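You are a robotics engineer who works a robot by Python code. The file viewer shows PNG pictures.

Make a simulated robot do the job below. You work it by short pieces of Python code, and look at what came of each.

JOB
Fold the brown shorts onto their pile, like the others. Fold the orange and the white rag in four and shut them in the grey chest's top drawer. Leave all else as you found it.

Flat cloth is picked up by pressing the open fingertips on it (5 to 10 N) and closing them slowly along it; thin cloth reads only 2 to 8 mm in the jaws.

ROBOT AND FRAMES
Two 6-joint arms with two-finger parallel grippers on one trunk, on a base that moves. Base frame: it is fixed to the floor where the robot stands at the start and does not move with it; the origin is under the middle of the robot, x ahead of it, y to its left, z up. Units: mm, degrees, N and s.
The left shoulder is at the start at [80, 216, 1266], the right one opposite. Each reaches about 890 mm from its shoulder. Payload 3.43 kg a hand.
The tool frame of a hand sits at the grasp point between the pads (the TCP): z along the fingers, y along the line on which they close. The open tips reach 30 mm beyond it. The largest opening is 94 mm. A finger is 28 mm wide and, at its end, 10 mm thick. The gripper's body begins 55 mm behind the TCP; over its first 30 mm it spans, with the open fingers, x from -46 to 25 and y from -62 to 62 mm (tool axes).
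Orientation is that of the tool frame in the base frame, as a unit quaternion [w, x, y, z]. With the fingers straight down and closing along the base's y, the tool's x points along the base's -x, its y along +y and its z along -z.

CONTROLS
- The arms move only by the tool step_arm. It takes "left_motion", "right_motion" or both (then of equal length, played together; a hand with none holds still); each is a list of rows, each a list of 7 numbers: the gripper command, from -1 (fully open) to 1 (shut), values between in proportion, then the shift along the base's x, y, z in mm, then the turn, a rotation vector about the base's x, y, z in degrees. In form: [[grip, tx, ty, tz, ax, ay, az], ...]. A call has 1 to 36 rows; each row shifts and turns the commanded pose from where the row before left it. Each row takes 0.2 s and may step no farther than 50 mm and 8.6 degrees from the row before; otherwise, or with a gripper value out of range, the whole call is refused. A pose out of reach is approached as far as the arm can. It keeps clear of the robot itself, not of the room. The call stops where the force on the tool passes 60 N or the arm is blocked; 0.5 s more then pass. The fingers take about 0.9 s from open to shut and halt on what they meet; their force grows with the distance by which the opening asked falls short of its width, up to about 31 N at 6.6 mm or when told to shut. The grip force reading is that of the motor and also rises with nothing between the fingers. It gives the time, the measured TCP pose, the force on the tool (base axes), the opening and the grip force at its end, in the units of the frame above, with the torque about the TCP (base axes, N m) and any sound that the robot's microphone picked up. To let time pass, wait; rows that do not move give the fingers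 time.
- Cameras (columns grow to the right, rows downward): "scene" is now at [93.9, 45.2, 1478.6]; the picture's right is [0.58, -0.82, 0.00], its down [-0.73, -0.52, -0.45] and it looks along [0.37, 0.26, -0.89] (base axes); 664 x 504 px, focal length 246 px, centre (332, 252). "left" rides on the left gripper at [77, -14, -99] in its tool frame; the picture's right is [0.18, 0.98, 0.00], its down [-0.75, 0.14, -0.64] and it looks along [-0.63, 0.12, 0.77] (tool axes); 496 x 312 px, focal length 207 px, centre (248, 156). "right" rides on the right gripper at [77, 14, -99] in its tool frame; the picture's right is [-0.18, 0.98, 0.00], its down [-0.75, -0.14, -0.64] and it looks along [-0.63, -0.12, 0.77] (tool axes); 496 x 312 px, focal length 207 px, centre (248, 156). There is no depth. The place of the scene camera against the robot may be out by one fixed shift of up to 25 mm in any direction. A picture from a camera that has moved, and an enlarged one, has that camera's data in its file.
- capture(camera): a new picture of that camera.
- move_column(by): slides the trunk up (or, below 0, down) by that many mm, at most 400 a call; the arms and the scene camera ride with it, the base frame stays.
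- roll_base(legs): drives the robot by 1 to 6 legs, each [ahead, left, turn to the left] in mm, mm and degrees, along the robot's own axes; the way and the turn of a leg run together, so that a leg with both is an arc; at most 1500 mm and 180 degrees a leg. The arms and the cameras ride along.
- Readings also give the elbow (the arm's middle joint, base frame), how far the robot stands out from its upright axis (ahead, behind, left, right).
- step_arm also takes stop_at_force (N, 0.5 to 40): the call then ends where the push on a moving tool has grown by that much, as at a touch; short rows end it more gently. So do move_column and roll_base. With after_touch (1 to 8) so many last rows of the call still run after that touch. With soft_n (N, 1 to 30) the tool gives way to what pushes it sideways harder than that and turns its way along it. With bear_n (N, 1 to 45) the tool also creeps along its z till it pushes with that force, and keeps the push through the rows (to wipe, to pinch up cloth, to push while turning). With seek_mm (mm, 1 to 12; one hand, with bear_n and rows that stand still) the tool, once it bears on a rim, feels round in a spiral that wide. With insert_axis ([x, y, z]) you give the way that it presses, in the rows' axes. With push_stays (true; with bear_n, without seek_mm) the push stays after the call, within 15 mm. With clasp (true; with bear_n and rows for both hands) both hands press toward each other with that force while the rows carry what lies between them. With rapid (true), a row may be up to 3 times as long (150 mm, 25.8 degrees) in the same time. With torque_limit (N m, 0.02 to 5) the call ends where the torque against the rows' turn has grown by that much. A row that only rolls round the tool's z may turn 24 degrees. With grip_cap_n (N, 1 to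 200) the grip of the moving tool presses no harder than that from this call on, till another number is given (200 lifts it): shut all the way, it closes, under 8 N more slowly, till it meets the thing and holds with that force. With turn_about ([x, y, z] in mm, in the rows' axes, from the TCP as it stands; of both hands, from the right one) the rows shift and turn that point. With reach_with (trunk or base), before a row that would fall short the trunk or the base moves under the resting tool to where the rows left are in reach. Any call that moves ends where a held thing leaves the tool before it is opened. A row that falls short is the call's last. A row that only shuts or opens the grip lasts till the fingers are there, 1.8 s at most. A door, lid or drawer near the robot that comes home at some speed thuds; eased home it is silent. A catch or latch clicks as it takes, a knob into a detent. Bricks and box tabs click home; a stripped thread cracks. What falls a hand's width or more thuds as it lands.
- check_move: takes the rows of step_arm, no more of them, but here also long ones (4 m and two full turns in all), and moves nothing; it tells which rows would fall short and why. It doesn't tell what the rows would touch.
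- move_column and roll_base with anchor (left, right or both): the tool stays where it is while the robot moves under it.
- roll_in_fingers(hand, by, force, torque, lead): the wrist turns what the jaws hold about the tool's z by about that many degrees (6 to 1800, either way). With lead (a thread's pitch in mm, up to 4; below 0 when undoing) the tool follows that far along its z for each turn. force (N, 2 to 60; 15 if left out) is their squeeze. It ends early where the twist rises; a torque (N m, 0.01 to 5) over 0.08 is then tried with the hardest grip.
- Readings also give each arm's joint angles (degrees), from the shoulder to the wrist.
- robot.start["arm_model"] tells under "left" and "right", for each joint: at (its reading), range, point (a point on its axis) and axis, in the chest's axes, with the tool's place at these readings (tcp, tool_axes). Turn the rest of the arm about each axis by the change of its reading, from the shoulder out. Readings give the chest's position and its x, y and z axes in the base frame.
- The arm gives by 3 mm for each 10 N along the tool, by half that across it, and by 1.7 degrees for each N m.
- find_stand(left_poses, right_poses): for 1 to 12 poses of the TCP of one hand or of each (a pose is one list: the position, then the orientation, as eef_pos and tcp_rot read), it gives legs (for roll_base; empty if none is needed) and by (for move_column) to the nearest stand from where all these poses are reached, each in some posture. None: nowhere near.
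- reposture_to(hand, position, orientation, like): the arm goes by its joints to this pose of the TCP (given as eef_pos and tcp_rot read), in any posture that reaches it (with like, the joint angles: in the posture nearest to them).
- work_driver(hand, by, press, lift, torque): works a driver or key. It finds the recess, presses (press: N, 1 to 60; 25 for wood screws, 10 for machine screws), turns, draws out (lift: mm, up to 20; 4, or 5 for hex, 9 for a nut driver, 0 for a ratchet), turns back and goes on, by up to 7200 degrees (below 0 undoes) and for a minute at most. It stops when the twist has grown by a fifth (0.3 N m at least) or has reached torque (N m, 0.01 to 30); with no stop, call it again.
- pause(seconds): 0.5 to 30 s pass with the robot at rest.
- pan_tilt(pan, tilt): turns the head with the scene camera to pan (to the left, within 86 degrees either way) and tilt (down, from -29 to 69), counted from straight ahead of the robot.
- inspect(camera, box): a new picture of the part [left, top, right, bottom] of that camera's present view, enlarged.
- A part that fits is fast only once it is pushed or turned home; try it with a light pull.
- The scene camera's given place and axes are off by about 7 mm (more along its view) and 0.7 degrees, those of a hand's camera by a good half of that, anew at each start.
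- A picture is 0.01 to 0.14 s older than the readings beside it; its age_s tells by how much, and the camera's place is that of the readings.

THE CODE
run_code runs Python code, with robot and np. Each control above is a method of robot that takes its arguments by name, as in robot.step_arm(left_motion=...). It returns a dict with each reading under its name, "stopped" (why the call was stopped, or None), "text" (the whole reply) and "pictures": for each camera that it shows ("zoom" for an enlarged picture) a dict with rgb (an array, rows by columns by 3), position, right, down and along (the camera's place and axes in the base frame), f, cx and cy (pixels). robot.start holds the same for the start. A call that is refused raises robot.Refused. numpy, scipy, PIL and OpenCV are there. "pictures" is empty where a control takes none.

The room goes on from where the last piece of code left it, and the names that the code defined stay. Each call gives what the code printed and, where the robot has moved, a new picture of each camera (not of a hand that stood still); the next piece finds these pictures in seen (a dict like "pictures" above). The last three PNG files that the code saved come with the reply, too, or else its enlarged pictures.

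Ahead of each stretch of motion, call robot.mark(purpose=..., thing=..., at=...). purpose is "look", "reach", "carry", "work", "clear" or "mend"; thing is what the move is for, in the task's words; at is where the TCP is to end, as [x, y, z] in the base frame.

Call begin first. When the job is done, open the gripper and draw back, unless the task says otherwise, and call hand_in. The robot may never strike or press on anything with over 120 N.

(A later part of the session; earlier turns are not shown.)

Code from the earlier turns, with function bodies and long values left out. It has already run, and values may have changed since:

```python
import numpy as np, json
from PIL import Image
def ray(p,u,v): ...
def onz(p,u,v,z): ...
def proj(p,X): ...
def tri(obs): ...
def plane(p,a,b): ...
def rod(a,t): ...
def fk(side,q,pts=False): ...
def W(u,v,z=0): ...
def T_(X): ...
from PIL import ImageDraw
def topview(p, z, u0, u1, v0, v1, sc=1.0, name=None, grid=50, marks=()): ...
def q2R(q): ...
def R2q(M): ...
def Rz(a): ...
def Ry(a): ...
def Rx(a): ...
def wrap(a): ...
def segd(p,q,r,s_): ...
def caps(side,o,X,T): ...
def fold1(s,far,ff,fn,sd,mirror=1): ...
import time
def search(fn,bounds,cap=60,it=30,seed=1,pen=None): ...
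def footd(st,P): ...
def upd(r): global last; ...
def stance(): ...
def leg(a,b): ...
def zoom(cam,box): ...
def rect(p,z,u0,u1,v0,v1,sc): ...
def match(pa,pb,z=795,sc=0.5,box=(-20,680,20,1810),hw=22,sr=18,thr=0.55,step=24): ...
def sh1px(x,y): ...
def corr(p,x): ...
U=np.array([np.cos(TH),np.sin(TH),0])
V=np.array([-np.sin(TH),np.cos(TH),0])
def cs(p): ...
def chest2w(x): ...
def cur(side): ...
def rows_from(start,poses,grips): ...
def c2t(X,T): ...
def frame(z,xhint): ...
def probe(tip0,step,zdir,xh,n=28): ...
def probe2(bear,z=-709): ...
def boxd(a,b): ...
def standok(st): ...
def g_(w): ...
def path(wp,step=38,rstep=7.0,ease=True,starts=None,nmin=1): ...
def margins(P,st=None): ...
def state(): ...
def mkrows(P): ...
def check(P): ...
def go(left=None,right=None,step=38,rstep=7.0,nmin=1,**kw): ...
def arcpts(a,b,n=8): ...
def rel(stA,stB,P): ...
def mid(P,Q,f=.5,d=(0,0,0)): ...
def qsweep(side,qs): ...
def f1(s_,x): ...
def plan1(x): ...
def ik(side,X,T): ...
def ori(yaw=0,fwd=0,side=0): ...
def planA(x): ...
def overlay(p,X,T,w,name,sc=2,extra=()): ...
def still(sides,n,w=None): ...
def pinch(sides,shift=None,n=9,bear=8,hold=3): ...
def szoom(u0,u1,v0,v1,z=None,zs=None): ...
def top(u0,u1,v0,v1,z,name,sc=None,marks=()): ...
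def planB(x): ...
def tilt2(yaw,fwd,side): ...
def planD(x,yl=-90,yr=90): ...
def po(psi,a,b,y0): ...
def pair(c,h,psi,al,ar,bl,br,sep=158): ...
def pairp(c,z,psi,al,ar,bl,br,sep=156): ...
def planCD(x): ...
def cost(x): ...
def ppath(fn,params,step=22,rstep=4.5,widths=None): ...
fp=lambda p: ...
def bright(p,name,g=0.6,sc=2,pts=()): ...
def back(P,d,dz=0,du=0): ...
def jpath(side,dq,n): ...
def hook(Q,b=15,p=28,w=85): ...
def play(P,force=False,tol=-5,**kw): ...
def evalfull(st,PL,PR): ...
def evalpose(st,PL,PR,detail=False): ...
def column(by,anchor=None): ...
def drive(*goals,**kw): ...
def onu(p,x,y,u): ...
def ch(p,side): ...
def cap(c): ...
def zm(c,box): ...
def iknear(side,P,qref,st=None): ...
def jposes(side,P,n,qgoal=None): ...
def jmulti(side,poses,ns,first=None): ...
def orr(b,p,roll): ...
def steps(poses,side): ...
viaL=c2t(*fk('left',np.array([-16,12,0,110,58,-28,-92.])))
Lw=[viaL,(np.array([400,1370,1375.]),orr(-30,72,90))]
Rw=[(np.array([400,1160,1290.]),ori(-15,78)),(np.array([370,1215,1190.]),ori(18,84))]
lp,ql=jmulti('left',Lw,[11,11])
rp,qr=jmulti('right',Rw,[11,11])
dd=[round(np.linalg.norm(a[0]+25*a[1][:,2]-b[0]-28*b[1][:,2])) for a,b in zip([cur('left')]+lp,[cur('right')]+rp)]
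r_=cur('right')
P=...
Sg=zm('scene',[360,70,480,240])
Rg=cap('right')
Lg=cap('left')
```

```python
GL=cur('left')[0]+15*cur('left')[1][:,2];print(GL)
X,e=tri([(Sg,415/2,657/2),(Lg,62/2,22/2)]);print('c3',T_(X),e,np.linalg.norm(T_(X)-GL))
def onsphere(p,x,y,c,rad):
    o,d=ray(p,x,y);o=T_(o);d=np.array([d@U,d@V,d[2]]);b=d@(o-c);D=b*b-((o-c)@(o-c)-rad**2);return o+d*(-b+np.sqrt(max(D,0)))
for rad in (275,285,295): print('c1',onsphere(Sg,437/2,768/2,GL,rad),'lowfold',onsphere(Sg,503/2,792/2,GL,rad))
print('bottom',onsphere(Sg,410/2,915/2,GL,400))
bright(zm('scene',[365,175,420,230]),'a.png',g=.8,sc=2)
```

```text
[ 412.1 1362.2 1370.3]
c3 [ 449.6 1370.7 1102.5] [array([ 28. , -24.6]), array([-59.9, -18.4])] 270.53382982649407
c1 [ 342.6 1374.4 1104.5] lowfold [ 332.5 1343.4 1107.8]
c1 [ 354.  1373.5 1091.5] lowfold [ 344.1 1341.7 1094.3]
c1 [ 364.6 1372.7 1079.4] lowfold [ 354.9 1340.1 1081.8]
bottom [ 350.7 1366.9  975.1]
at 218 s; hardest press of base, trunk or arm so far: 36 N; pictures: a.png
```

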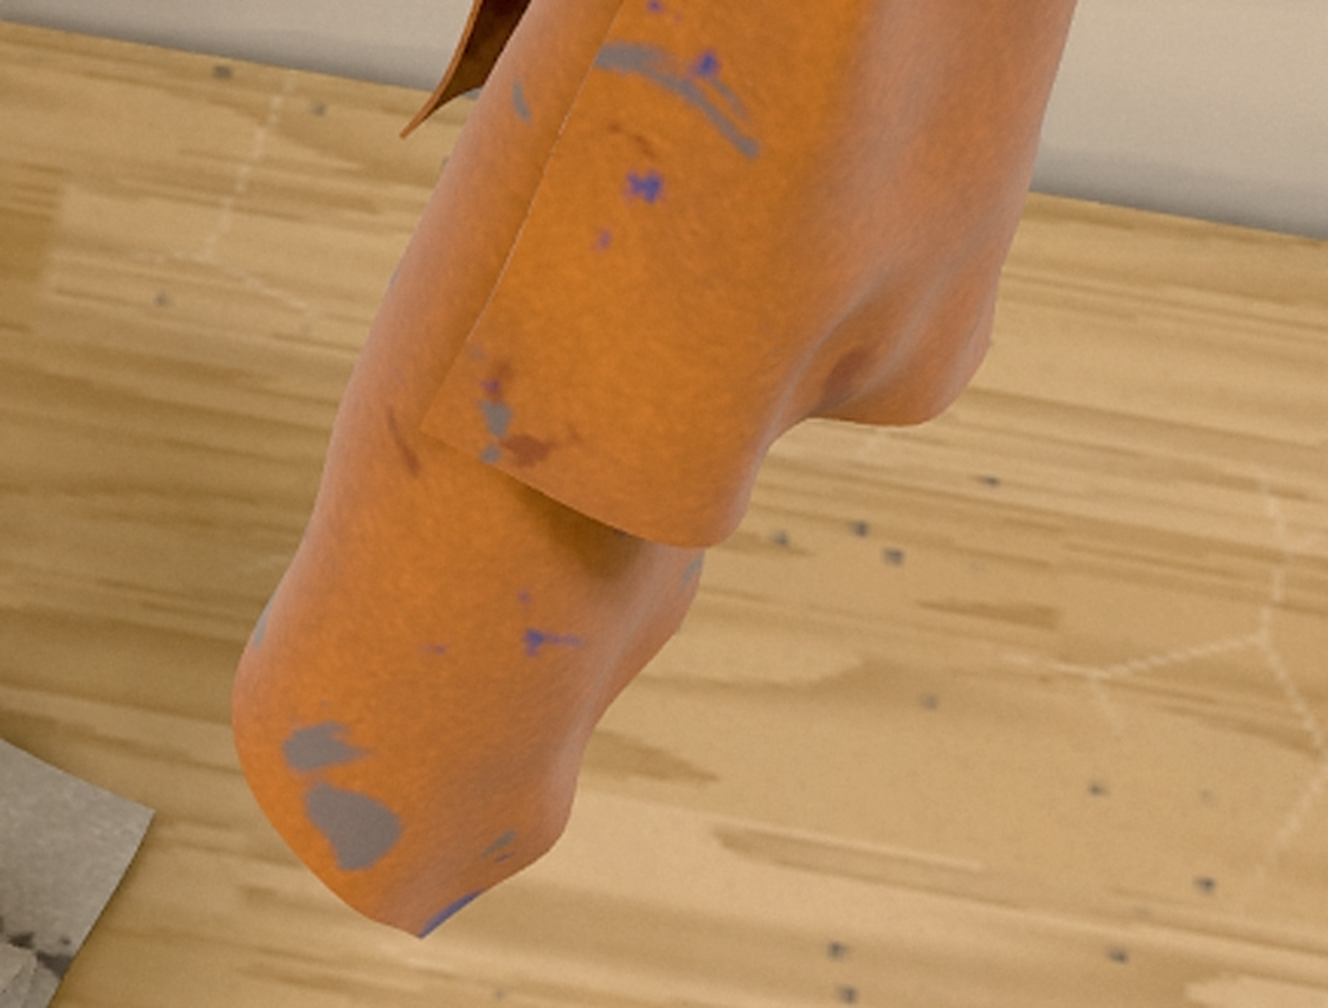

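```python
c1=np.array([354,1373.5,1091.5])
for vL,bL,bR in ((1290,5,-40),(1260,5,-40),(1290,15,-30),(1320,20,-25)):
    Ln=(np.array([420,vL,1395.]),orr(bL,72,90));Gn=Ln[0]+15*Ln[1][:,2];cn=Gn+Rz(bL+30)@(c1-GL)
    oB=ori(bR,88);print(cn,evalfull(stance(),Ln,(cn+[0,0,15]-105*oB[:,2],oB)),evalfull(stance(),Ln,(cn+[0,0,15],oB)))
```

```text
[ 380.2 1267.2 1111.5] {'leftlim': np.float64(43.0), 'rightlim': np.float64(38.0), 'rightbody': np.float64(22.0), 'arms': np.float64(-4.0), 'leftq': array([-42.,  52.,   0.,  95., -44., -84., -66.]), 'rightq': array([-43.,  10.,   0., 101., -86., -84.,  69.])} {'leftlim': np.float64(43.0), 'rightbody': np.float64(57.0), 'arms': np.float64(33.0), 'leftq': array([-42.,  52.,   0.,  95., -44., -84., -66.]), 'rightq': array([-30.,  14.,   0.,  95., -81., -71.,  69.])}
[ 380.2 1237.2 1111.5] {'leftlim': np.float64(35.0), 'rightlim': np.float64(47.0), 'rightbody': np.float64(21.0), 'arms': np.float64(7.0), 'leftq': array([-44.,  54.,   0.,  90., -47., -83., -63.]), 'rightq': array([-40.,   7.,   0., 104., -84., -82.,  68.])} {'leftlim': np.float64(35.0), 'rightbody': np.float64(55.0), 'arms': np.float64(49.0), 'leftq': array([-44.,  54.,   0.,  90., -47., -83., -63.]), 'rightq': array([-26.,  12.,   0.,  98., -79., -68.,  68.])}
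[ 384.7 1260.6 1111.5] {'leftlim': np.float64(36.0), 'rightlim': np.float64(47.0), 'rightbody': np.float64(22.0), 'arms': np.float64(2.0), 'leftq': array([-44.,  55.,   0.,  88., -55., -87., -58.]), 'rightq': array([-40.,   2.,   0., 111., -80., -73.,  65.])} {'leftlim': np.float64(36.0), 'rightbody': np.float64(46.0), 'arms': np.float64(47.0), 'leftq': array([-44.,  55.,   0.,  88., -55., -87., -58.]), 'rightq': array([-26.,   9.,   0., 101., -75., -59.,  65.])}
[ 387.4 1287.6 1111.5] {'leftlim': np.float64(40.0), 'rightlim': np.float64(42.0), 'rightbody': np.float64(22.0), 'arms': np.float64(-7.0), 'leftq': array([-43.,  54.,   0.,  89., -58., -89., -58.]), 'rightq': array([-42.,   1.,   0., 112., -78., -69.,  64.])} {'leftlim': np.float64(40.0), 'rightbody': np.float64(43.0), 'arms': np.float64(40.0), 'leftq': array([-43.,  54.,   0.,  89., -58., -89., -58.]), 'rightq': array([-28.,   9.,   0., 101., -73., -56.,  64.])}
at 218 s; hardest press of base, trunk or arm so far: 36 N; pictures: none, as the robot has not moved
```

```python
Ln=(np.array([435,1275,1395.]),orr(8,58,90));Gn=Ln[0]+15*Ln[1][:,2];cn=Gn+Rz(38)@(c1-GL)
oB=ori(-35,100);Rn=(cn+[0,0,10]-110*oB[:,2],oB);print(cn,evalfull(stance(),Ln,Rn),evalfull(stance(),Ln,(cn+[0,0,15],oB)))
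lp,ql=jmulti('left',[Ln],[13]);rp,qr=jmulti('right',[(np.array([270,1235,1120.]),ori(-5,85)),Rn],[7,10]);lp=lp+[lp[-1]]*(len(rp)-len(lp))
P={'left':(lp,np.zeros(len(lp))),'right':(rp,np.full(len(rp),45.))};print(qr,steps(lp,'left'),steps(rp,'right'),margins(P),check(P));print(np.array([p[0]+30*p[1][:,2] for p in rp]).round())
```

```text
[ 394.9 1249.9 1108.2] {'leftlim': np.float64(45.0), 'rightlim': np.float64(50.0), 'rightbody': np.float64(21.0), 'leftq': array([-41.,  62.,   0.,  82., -40., -96., -63.]), 'rightq': array([-39.,   4.,   0.,  95.,  82.,  73., -96.])} {'leftlim': np.float64(45.0), 'rightbody': np.float64(54.0), 'leftq': array([-41.,  62.,   0.,  82., -40., -96., -63.]), 'rightq': array([-25.,  11.,   0.,  90.,  85.,  59., -97.])}
[[ 13.4 -10.6   0.  134.2  42.5 -49.8 -34.2]
 [-17.2 -17.7   0.  129.8 -41.  -34.7  37.6]
 [-39.5   4.4   0.   94.6 -97.8 -73.1  83.5]] (np.float64(12.0), np.float64(3.4)) (np.float64(19.0), np.float64(6.6)) [(38, 'rightlim'), (39, 'rightlim'), (40, 'rightlim'), (42, 'rightlim'), (45, 'rightlim'), (46, 'rightbody'), (43, 'rightbody'), (41, 'rightbody'), (38, 'rightbody'), (37, 'rightbody'), (35, 'rightbody'), (36, 'rightbody'), (32, 'rightbody'), (27, 'rightbody'), (25, 'rightbody'), (28, 'rightbody'), (23, 'rightbody'), (21, 'rightbody')] every row is in reach
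[[ 314. 1196. 1151.]
 [ 314. 1195. 1132.]
 [ 311. 1197. 1120.]
 [ 308. 1202. 1114.]
 [ 305. 1209. 1113.]
 [ 303. 1218. 1114.]
 [ 301. 1227. 1116.]
 [ 299. 1237. 1118.]
 [ 299. 1247. 1117.]
 [ 301. 1256. 1114.]
 [ 305. 1265. 1111.]
 [ 309. 1272. 1107.]
 [ 314. 1279. 1104.]
 [ 319. 1285. 1102.]
 [ 324. 1289. 1102.]
 [ 328. 1293. 1102.]
 [ 330. 1295. 1104.]
 [ 330. 1295. 1104.]]
at 218 s; hardest press of base, trunk or arm so far: 36 N; pictures: scene
```

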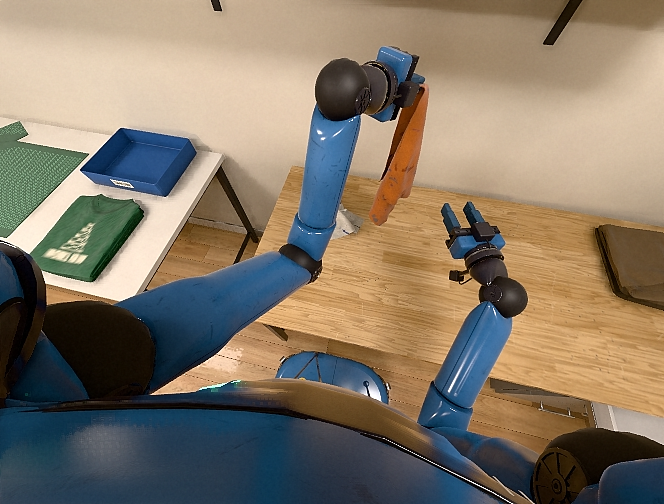

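```python
robot.mark(purpose='reach',thing='the orange rag, second corner',at=list(W(*cn)))
play(P);r=upd(robot.pause(seconds=1.5));state()
Sg=zm('scene',[390,130,470,230]);Rg=cap('right');Rz_=zm('right',[170,0,340,130]);bright(Sg,'a.png',g=.8,pts=[cn]);bright(Rz_,'b.png',g=.7,pts=[cn]);bright(cap('left'),'c.png',g=.8,pts=[cn])
```

```text
{"left joints allow a turn about the tool's z of": [100.0, -230.0], "right joints allow a turn about the tool's z of": [80.0, -250.0], 'hardest press of base, trunk or arm so far': '36 N', 'stops so far': 1}
left X [ 435.2 1274.7 1395.3] z [0.84, 0.12, -0.53] y [0.53, 0.07, 0.85] F [0.1, -0.9, -1.8] w 1.9 gf 30.8 q [-41.  62.   0.  82. -40. -96. -64.]
right X [ 306.4 1312.3 1098.9] z [0.81, -0.56, 0.18] y [0.57, 0.82, -0.0] F [2.9, -2.6, 3.0] w 44.6 gf 0.0 q [-39.   4.   0.  95. -98. -73.  84.]
at 225 s; hardest press of base, trunk or arm so far: 36 N; pictures: scene, right, left, a.png, b.png, c.png
```

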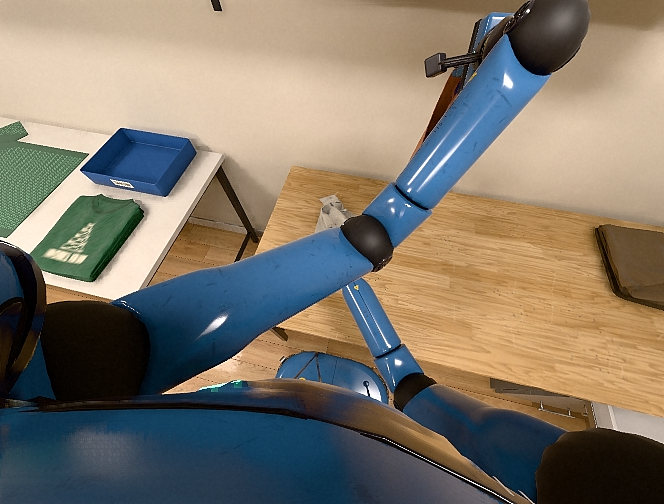

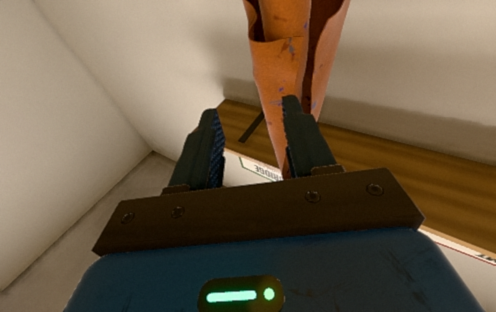

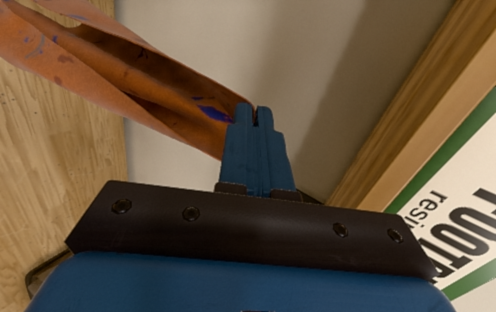

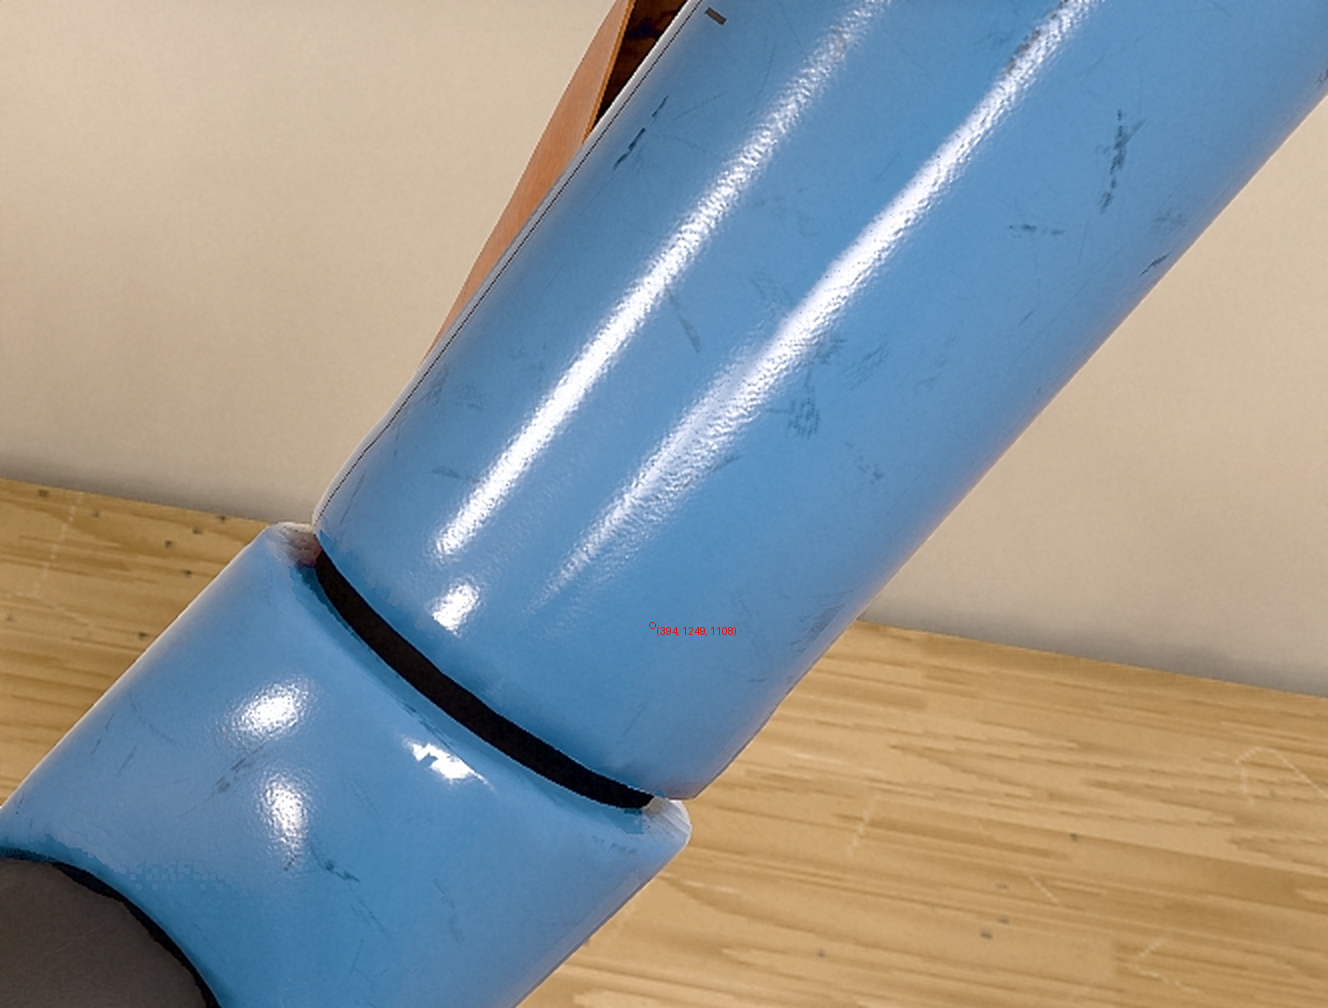

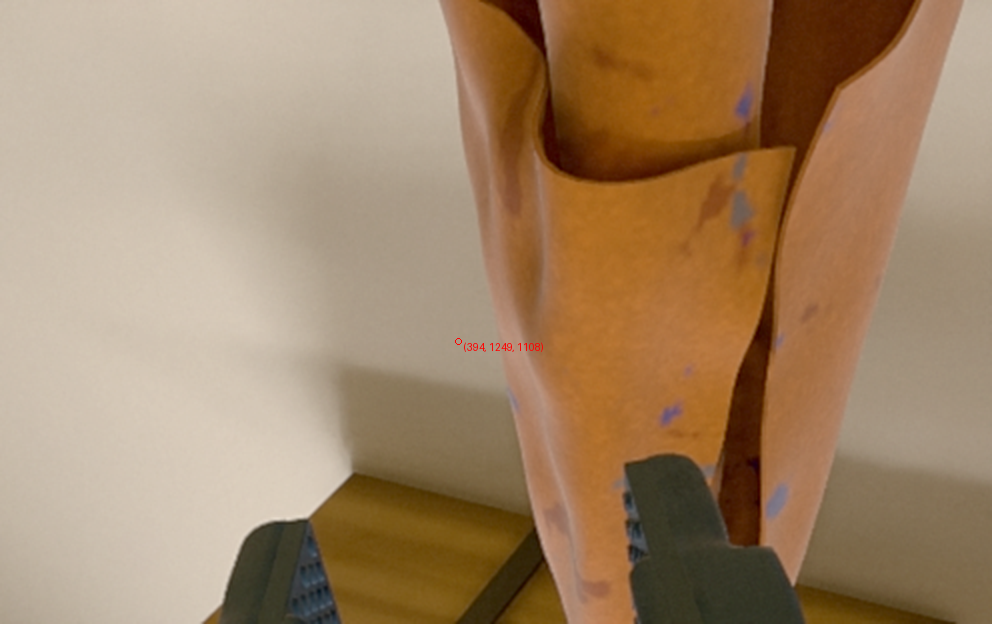

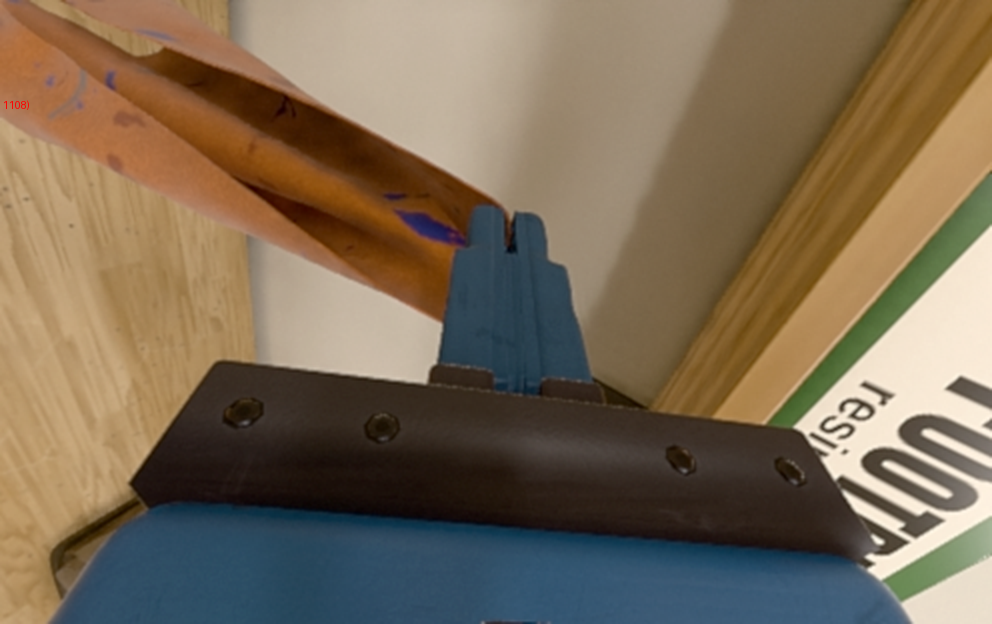

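```python
Lg=cap('left');Lz=zm('left',[0,0,120,75]);bright(Lz,'a.png',g=.7)
GL=cur('left')[0]+15*cur('left')[1][:,2]
for n,a,b in (('c3',(838,88),(160,48)),('mid blue',(745,102),(110,78)),('flap1 blue',(670,413),(50,81)),('flap3 blue',(778,500),(158,36))):
    X,e=tri([(Rz_,a[0]/2,a[1]/2),(Lg,b[0]/2,b[1]/2)]);print(n,T_(X),e,np.linalg.norm(T_(X)-GL))
for rad in (270,280,290): print('c1',onsphere(Rz_,795/2,148/2,GL,rad),'c3',onsphere(Rz_,838/2,88/2,GL,rad))
Rw_=zm('right',[225,0,375,110]);I=Image.fromarray((255*(Rw_['rgb']/255.)**.7).astype(np.uint8)).resize((Rw_['rgb'].shape[1]*2,Rw_['rgb'].shape[0]*2),Image.LANCZOS);dd=ImageDraw.Draw(I)
o,d=ray(Lg,80,24)
for t in range(180,360,15):
    X=o+d*t;x,y=proj(Rw_,X)*2;dd.ellipse([x-2,y-2,x+2,y+2],outline='cyan');dd.text((x+10,y),str(T_(X).round()),fill='blue')
I.save('b.png')
```

```text
c3 [ 496.6 1285.3 1098.5] [array([-10.3,   1.2]), array([ 0.6, -3.7])] 293.05545494178057
mid blue [ 471.  1268.9 1093.4] [array([-21.2,   4.1]), array([ 1.7, -7.4])] 294.88235981737745
flap1 blue [ 427.1 1273.9 1141.7] [array([-13.7,   2.3]), array([ 2.2, -6.2])] 246.49211678100008
flap3 blue [ 455.6 1298.7 1179.7] [array([2.1, 0.1]), array([-0.2,  1.1])] 208.9465379552394
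c1 [ 547.6 1263.  1131.6] c3 [ 544.8 1274.6 1115.2]
c1 [ 594.8 1246.3 1150.9] c3 [ 544.8 1274.6 1115.2]
c1 [ 629.  1234.2 1165. ] c3 [ 567.8 1267.3 1123.5]
at 226 s; hardest press of base, trunk or arm so far: 36 N; pictures: a.png, b.png
```

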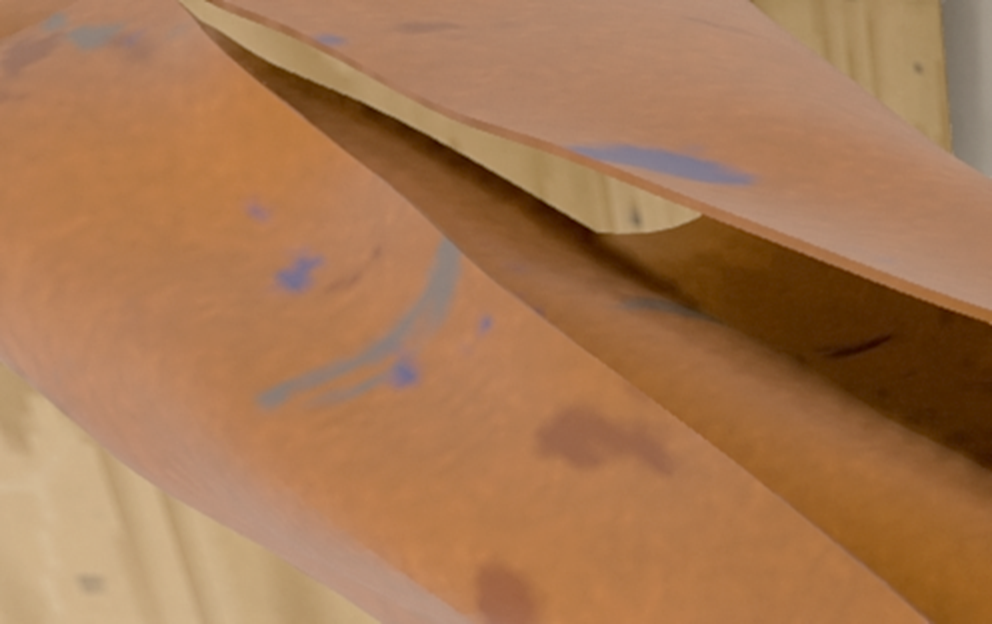

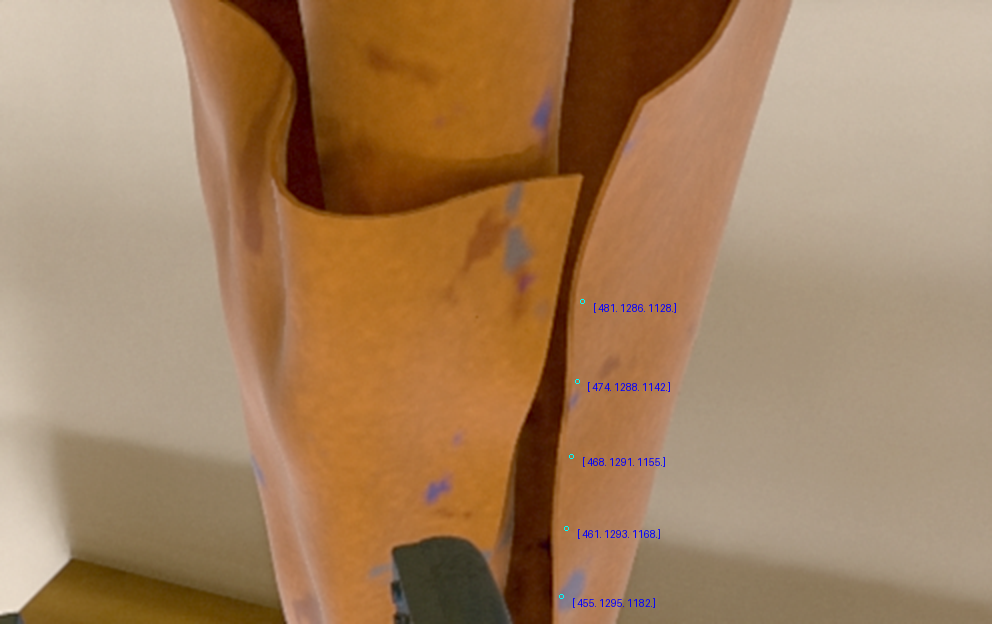

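```python
for n,a,b in (('flap3 dot',(827,127),(325,40)),('flap3 blue',(778,500),(660,165)),('flap1 blue',(670,413),(297,274)),('flap1 dot',(689,371),(257,211)),('flap1 grey',(741,208),(95,36))):
    X,e=tri([(Rz_,a[0]/2,a[1]/2),(Lz,b[0]/2,b[1]/2)]);print(n,T_(X),e,np.linalg.norm(T_(X)-GL))
def onsph(p,x,y,c,rad):
    o,d=ray(p,x,y);o=T_(o);d=np.array([d@U,d@V,d[2]]);b=d@(o-c);D=b*b-((o-c)@(o-c)-rad**2);return o+d*(-b-np.sqrt(max(D,0)))
for rad in (290,295,300): print('c1',onsph(Rz_,795/2,148/2,GL,rad),'c3',onsph(Rz_,838/2,88/2,GL,rad))
for z in (1090,1095,1100): print(z,[T_(onz(Rz_,x/2,y/2,z))[:2] for x,y in ((795,148),(690,168),(600,181),(540,150),(838,88),(885,55),(915,0))])
print(T_(Rz_['position']))
```

```text
flap3 dot [ 461.3 1296.8 1092.6] [array([-7.5,  0.8]), array([  1.5, -11.3])] 295.7572705812503
flap3 blue [ 456.  1297.9 1180.2] [array([0.8, 0. ]), array([-0.2,  1.7])] 208.37676330674557
flap1 blue [ 433.5 1276.8 1144.1] [array([-1.8,  0.3]), array([ 1.3, -3.5])] 243.6237755283119
flap1 dot [ 435.  1281.  1133.4] [array([-1.9,  0.2]), array([ 1.2, -3.5])] 254.29206761229327
flap1 grey [ 436.1 1291.7 1097.4] [array([-2.1,  0.3]), array([ 0.8, -3.3])] 290.58412495827764
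c1 [ 466.1 1291.8 1098.3] c3 [ 521.7 1281.9 1107. ]
c1 [ 453.3 1296.4 1093. ] c3 [ 490.8 1291.8 1095.9]
c1 [ 441.8 1300.5 1088.3] c3 [ 471.8 1297.9 1089. ]
1090 [array([ 445.8, 1299. ]), array([ 435.1, 1282.3]), array([ 427.4, 1266.8]), array([ 439.5, 1246. ]), array([ 474.4, 1297. ]), array([ 492.1, 1300.7]), array([ 524.8, 1296.7])]
1095 [array([ 458.1, 1294.7]), array([ 446.7, 1277. ]), array([ 438.5, 1260.5]), array([ 451.3, 1238.5]), array([ 488.4, 1292.6]), array([ 507.1, 1296.5]), array([ 541.8, 1292.2])]
1100 [array([ 470.3, 1290.4]), array([ 458.2, 1271.7]), array([ 449.6, 1254.3]), array([ 463.2, 1231. ]), array([ 502.3, 1288.1]), array([ 522.1, 1292.2]), array([ 558.7, 1287.7])]
[ 242.  1371.1 1006.6]
at 226 s; hardest press of base, trunk or arm so far: 36 N; pictures: none, as the robot has not moved
```

```python
c1=np.array([440,1301,1088.]);Lc=cur('left')
def turned(dy,pos):
    T=Rz(dy)@Lc[1];X=np.array([*pos,Lc[0][2]]);return (X,T),X+Rz(dy)@(c1-Lc[0])
for dy,pos,bR in ((0,(435,1275),-75),(0,(435,1200),-80),(20,(420,1300),-65),(30,(420,1320),-60),(40,(420,1350),-55),(20,(400,1280),-70)):
    Ln,cn=turned(dy,pos);oB=ori(bR,102)
    print(dy,bR,cn,[evalfull(stance(),Ln,(cn+[0,0,10]-d*oB[:,2],oB)) for d in (70,0)])
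```

```text
0 -75 [ 439.8 1301.3 1088. ] [{'leftlim': np.float64(45.0), 'rightreach': np.float64(-105.0), 'leftq': array([-41.,  62.,   0.,  82., -40., -96., -63.])}, {'leftlim': np.float64(45.0), 'rightreach': np.float64(-80.0), 'leftq': array([-41.,  62.,   0.,  82., -40., -96., -63.])}]
0 -80 [ 439.8 1226.3 1088. ] [{'leftlim': np.float64(29.0), 'rightreach': np.float64(-89.0), 'leftq': array([-46.,  69.,   0.,  65., -44., -91., -54.])}, {'leftlim': np.float64(29.0), 'rightreach': np.float64(-65.0), 'leftq': array([-46.,  69.,   0.,  65., -44., -91., -54.])}]
20 -65 [ 415.5 1326.3 1088. ] [{'leftlim': np.float64(36.0), 'rightreach': np.float64(-63.0), 'leftq': array([ -43.,   65.,    0.,   74.,  -55., -103.,  -51.])}, {'leftlim': np.float64(36.0), 'rightreach': np.float64(-43.0), 'leftq': array([ -43.,   65.,    0.,   74.,  -55., -103.,  -51.])}]
30 -60 [ 411.  1345.1 1088. ] [{'leftlim': np.float64(25.0), 'rightreach': np.float64(-51.0), 'leftq': array([ -42.,   67.,    0.,   69.,  -61., -107.,  -45.])}, {'leftlim': np.float64(25.0), 'rightlim': np.float64(9.0), 'arms': np.float64(25.0), 'leftq': array([ -42.,   67.,    0.,   69.,  -61., -107.,  -45.]), 'rightq': array([-36.,  44.,   0.,  32.,  80.,  98., -77.])}]
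40 -55 [ 406.8 1373.2 1088. ] [{'leftlim': np.float64(13.0), 'rightreach': np.float64(-46.0), 'leftq': array([ -40.,   69.,    0.,   65.,  -65., -111.,  -40.])}, {'leftlim': np.float64(13.0), 'rightlim': np.float64(13.0), 'arms': np.float64(49.0), 'leftq': array([ -40.,   69.,    0.,   65.,  -65., -111.,  -40.]), 'rightq': array([-38.,  42.,   0.,  35.,  79.,  96., -78.])}]
20 -70 [ 395.5 1306.3 1088. ] [{'leftlim': np.float64(30.0), 'rightreach': np.float64(-58.0), 'leftq': array([ -46.,   65.,    0.,   74.,  -57., -105.,  -50.])}, {'leftlim': np.float64(30.0), 'rightlim': np.float64(9.0), 'arms': np.float64(3.0), 'leftq': array([ -46.,   65.,    0.,   74.,  -57., -105.,  -50.]), 'rightq': array([-33.,  44.,   0.,  32.,  81., 105., -78.])}]
at 226 s; hardest press of base, trunk or arm so far: 36 N; pictures: none, as the robot has not moved
```

```python
def fing(Q,b,p,w,sg=-1):
    T=ori(b,p);return np.array(Q,float)-30*T[:,2]-sg*w/2*T[:,1],T
for Q,b in (([428,1327,1095],-43),([462,1291,1101],-43),([488,1293,1103],-14)): print(evalfull(stance(),Lc,fing(Q,b,100,42)))
Rn=fing([428,1327,1095],-43,100,42)
P=path({'right':[(*mid(cur('right'),Rn,.55,(-8,22,0)),42),(*Rn,42)]},step=20);print(margins(P));play(P);state()
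Rz_=zm('right',[170,10,340,150]);Lz=zm('left',[0,0,120,75]);pts=[(440,1301,1088),(462,1299,1085),(456,1298,1180)]
bright(Rz_,'a.png',g=.7,pts=pts);bright(Lz,'b.png',g=.7,pts=pts)
```

```text
{'leftlim': np.float64(45.0), 'rightlim': np.float64(44.0), 'leftq': array([-41.,  62.,   0.,  82., -40., -96., -63.]), 'rightq': array([-37.,  31.,   0.,  54.,  79.,  80., -83.])}
{'leftlim': np.float64(45.0), 'rightlim': np.float64(40.0), 'leftq': array([-41.,  62.,   0.,  82., -40., -96., -63.]), 'rightq': array([-31.,  33.,   0.,  52.,  78.,  75., -82.])}
{'leftlim': np.float64(45.0), 'leftq': array([-41.,  62.,   0.,  82., -40., -96., -63.]), 'rightq': array([-24.,  17.,   0.,  77.,  79.,  38., -84.])}
[(21, 'rightbody'), (27, 'rightbody'), (40, 'rightbody'), (45, 'leftlim'), (45, 'leftlim'), (45, 'leftlim'), (45, 'leftlim'), (44, 'rightlim')]
{"right joints allow a turn about the tool's z of": [70.0, -270.0], 'hardest press of base, trunk or arm so far': '36 N', 'stops so far': 1}
left X [ 435.4 1274.8 1395.2] z [0.84, 0.12, -0.53] y [0.53, 0.07, 0.85] F [-0.2, -0.4, -2.1] w 1.9 gf 31.1 q [-41.  62.   0.  82. -40. -96. -64.]
right X [ 421.  1362.6 1089.4] z [0.72, -0.67, 0.18] y [0.68, 0.73, 0.0] F [1.8, -2.0, 1.9] w 41.6 gf 0.0 q [ -36.   31.    0.   54. -101.  -80.   97.]
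at 228 s; hardest press of base, trunk or arm so far: 36 N; pictures: scene, right, a.png, b.png
```

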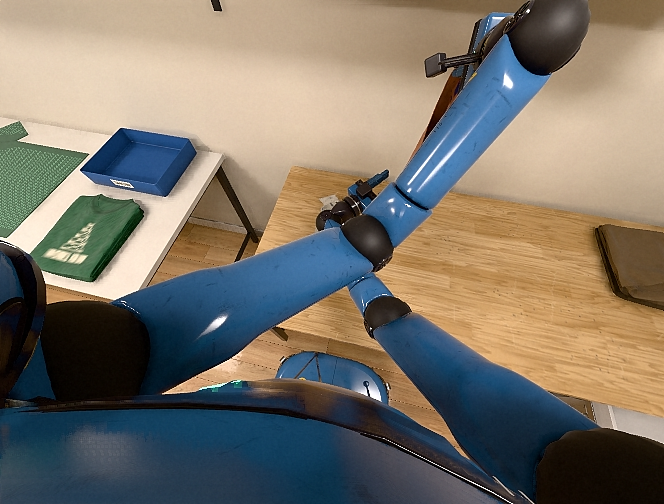

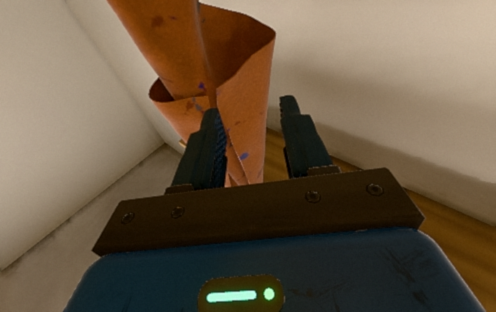

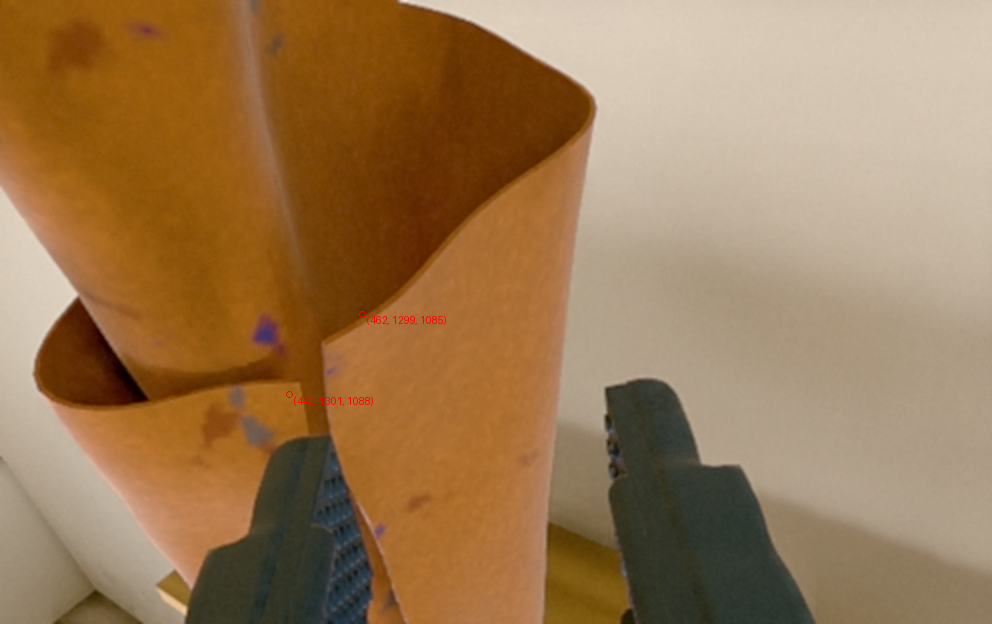

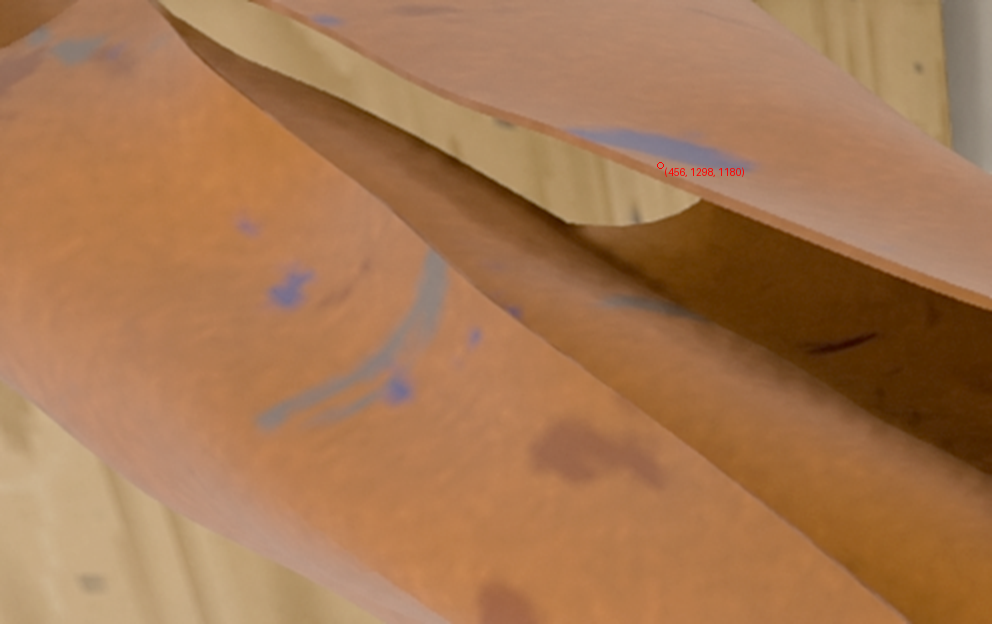

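```python
for n,a,b in (('c3',(642,102),(323,342)),('c1',(581,175),(299,383)),('mid blue',(542,112),(266,331)),('f3 dot',(574,402),(379,530)),('f3 brown',(610,366),(418,502)),('f1 grey',(517,250),(256,431)),('f3 dot0',(629,146),(332,371))):
    X,e=tri([(Rw_,a[0]/2,a[1]/2),(Rz_,b[0]/2,b[1]/2)]);print(n,T_(X),e)
print(T_(tri([(Rz_,379/2,530/2),(Lz,326/2,21/2)])[0]))
def blob(p,x,y,rad=25):
    a=p['rgb'].astype(float);s_=np.clip(a[...,2]-a[...,0]*0.7,0,None)[y-rad:y+rad,x-rad:x+rad];yy,xx=np.mgrid[y-rad:y+rad,x-rad:x+rad];return np.round([(s_*xx).sum()/s_.sum(),(s_*yy).sum()/s_.sum()],1)
for i in range(8):
    p=zm('right',[170,10,340,150]);print(blob(p,133,165,14),end=' ');time.sleep(.15)
```

```text
c3 [ 447.7 1305.2 1080.4] [array([0.3, 0.9]), array([-0.4, -0.7])]
c1 [ 445.  1297.1 1089.8] [array([0.1, 0.2]), array([-0.1, -0.1])]
mid blue [ 446.8 1289.5 1081.8] [array([0.4, 1.1]), array([-0.4, -0.9])]
f3 dot [ 451.5 1296.2 1132.9] [array([0.2, 0.4]), array([-0.2, -0.3])]
f3 brown [ 461.7 1299.4 1130.9] [array([0.5, 1. ]), array([-0.4, -0.9])]
f1 grey [ 436.6 1289.9 1098. ] [array([-0.3, -1. ]), array([0.4, 0.8])]
f3 dot0 [ 448.5 1303.6 1087.1] [array([0.5, 1.4]), array([-0.6, -1.2])]
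[ 447.9 1300.8 1128. ]
[121.3 176.2] [121.3 176.2] [121.3 176.1] [121.3 176.2] [121.3 176.2] [121.3 176.2] [121.3 176.2] [121.3 176.2]
at 229 s; hardest press of base, trunk or arm so far: 36 N; pictures: 386_zoom.png, 387_zoom.png, 388_zoom.png
```

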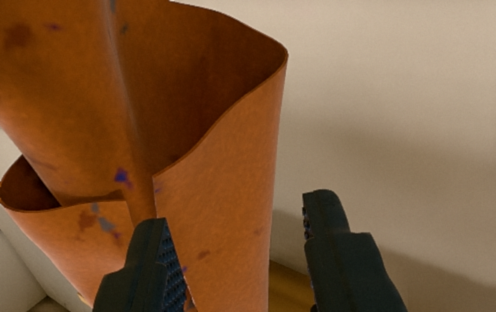

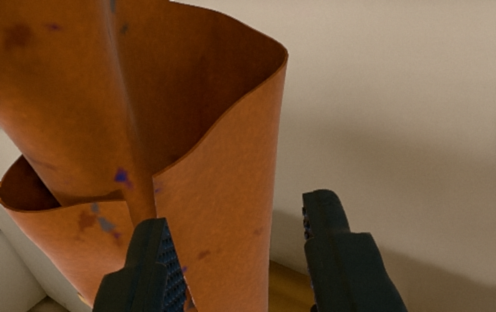

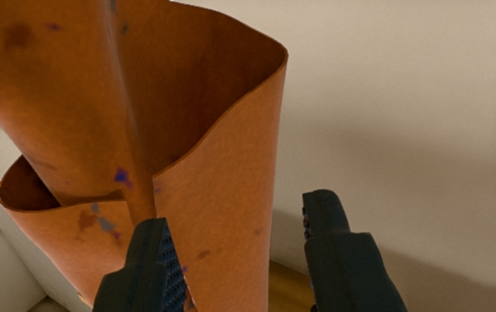

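```python
Rz2=zm('right',[180,55,260,150]);Lz=zm('left',[0,0,70,44]);bright(Rz2,'a.png',g=.7,sc=3);bright(Lz,'b.png',g=.7);print(Rz2['rgb'].shape)
Sx=zm('scene',[330,150,420,240]);bright(Sx,'c.png',sc=1)
```

```text
(312, 496, 3)
at 229 s; hardest press of base, trunk or arm so far: 36 N; pictures: a.png, b.png, c.png
```

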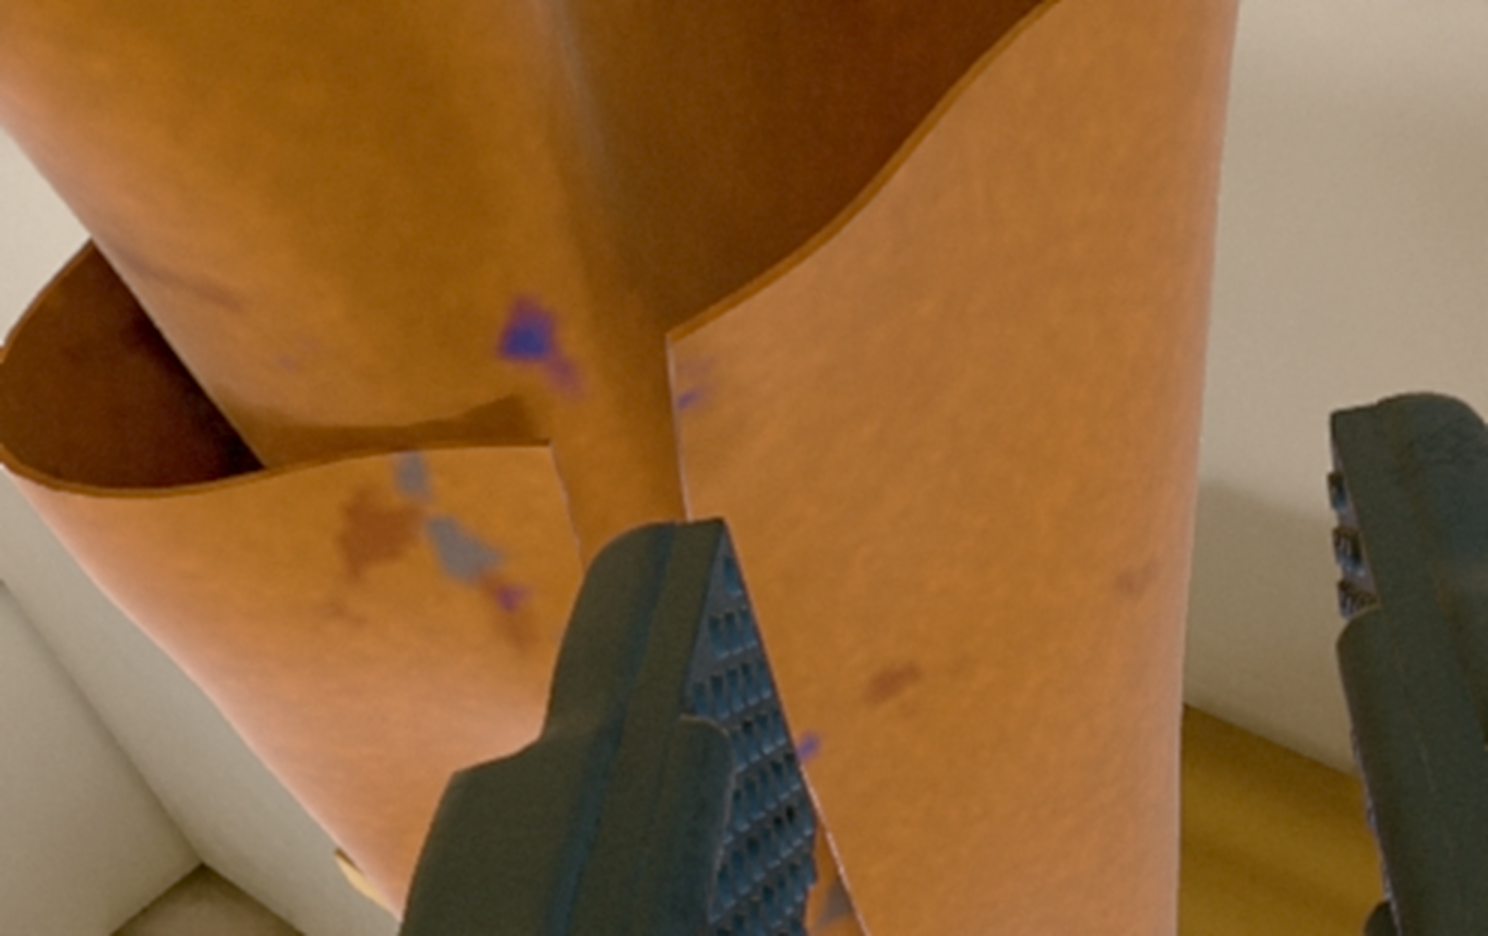

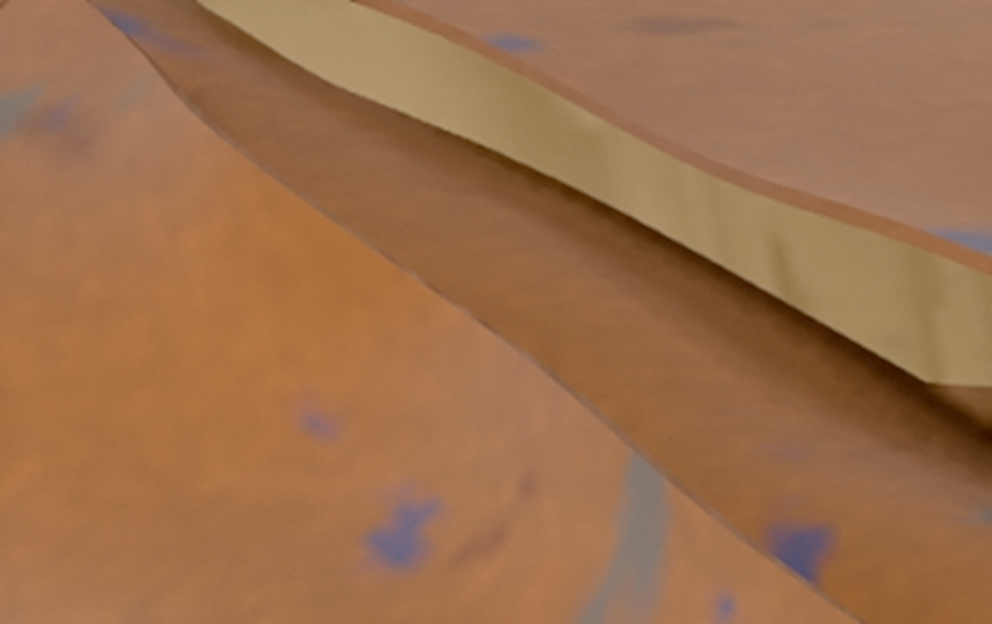

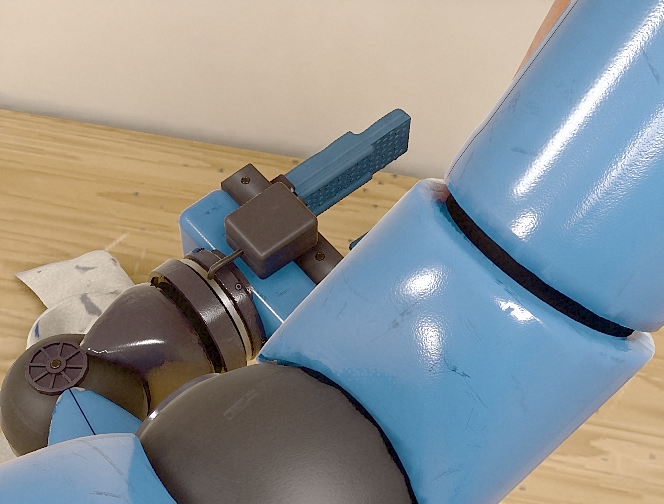

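```python
pts={}
for n,a,b in (('f3 dot',(806,745),(513,44)),('f3 brown',(893,681),(695,25)),('mid blue',(527,335),(122,22)),('f1 purple',(510,596),(56,116))):
    X,e=tri([(Rz2,a[0]/3,a[1]/3),(Lz,b[0]/2,b[1]/2)]);pts[n]=T_(X);print(n,T_(X),e)
for n,ref,px,ds in (('c3','f3 dot',(670,338),(50,53,56)),('c1','f1 purple',(551,443),(17,19,21))):
    o,d=ray(Rz2,px[0]/3,px[1]/3);o=T_(o);d=np.array([d@U,d@V,d[2]])
    for t in range(150,200,8): X=o+d*t;print(n,X,np.linalg.norm(X-pts[ref]).round(1))
```

```text
f3 dot [ 445.4 1300.1 1128.4] [array([-2.4,  0.2]), array([ 4.3, -2.9])]
f3 brown [ 456.2 1302.8 1127.3] [array([-0.8, -0. ]), array([ 1.2, -1. ])]
mid blue [ 439.4 1291.3 1081.6] [array([-2.1,  0.3]), array([ 3.5, -1.5])]
f1 purple [ 428.8 1288.  1102.5] [array([-4.7,  0.9]), array([ 9.6, -3.4])]
c3 [ 435.1 1319.6 1071.2] 61.2
c3 [ 438.8 1313.6 1075.1] 55.3
c3 [ 442.5 1307.7 1079. ] 50.0
c3 [ 446.1 1301.8 1083. ] 45.4
c3 [ 449.8 1295.8 1086.9] 41.9
c3 [ 453.5 1289.9 1090.8] 39.8
c3 [ 457.2 1284.  1094.7] 39.1
c1 [ 425.2 1316.2 1074.5] 39.9
c1 [ 428.4 1310.  1078.6] 32.6
c1 [ 431.5 1303.9 1082.7] 25.6
c1 [ 434.7 1297.8 1086.8] 19.5
c1 [ 437.8 1291.7 1090.9] 15.2
c1 [ 441.  1285.6 1095. ] 14.5
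c1 [ 444.1 1279.5 1099.1] 17.9
at 229 s; hardest press of base, trunk or arm so far: 36 N; pictures: none, as the robot has not moved
```

```python
P=path({'right':[(*fing(Q,b,102,42),42) for Q,b in (([437,1309,1092],-38),([447,1298.5,1093],-30),([460,1298,1095],-18),([472,1300,1097],-10))]},step=6,rstep=2.5)
print(len(P['right'][0]),min(margins(P)));play(P);r=upd(robot.pause(seconds=1));state()
bright(zm('right',[160,30,340,190]),'a.png',g=.7);bright(zm('left',[0,0,120,75]),'b.png',g=.7)
```

```text
15 (45, 'leftlim')
{"right joints allow a turn about the tool's z of": [70.0, -270.0], 'hardest press of base, trunk or arm so far': '36 N', 'stops so far': 1}
left X [ 435.3 1274.8 1395.3] z [0.84, 0.12, -0.53] y [0.53, 0.07, 0.85] F [-1.0, -0.7, -1.4] w 1.9 gf 31.2 q [-41.  62.   0.  82. -40. -96. -64.]
right X [ 446.7 1325.4 1091.2] z [0.96, -0.17, 0.21] y [0.17, 0.98, -0.01] F [2.3, -3.0, 1.6] w 41.6 gf 0.1 q [ -24.   14.    0.   80. -106.  -34.  101.]
at 233 s; hardest press of base, trunk or arm so far: 36 N; pictures: scene, right, a.png, b.png
```

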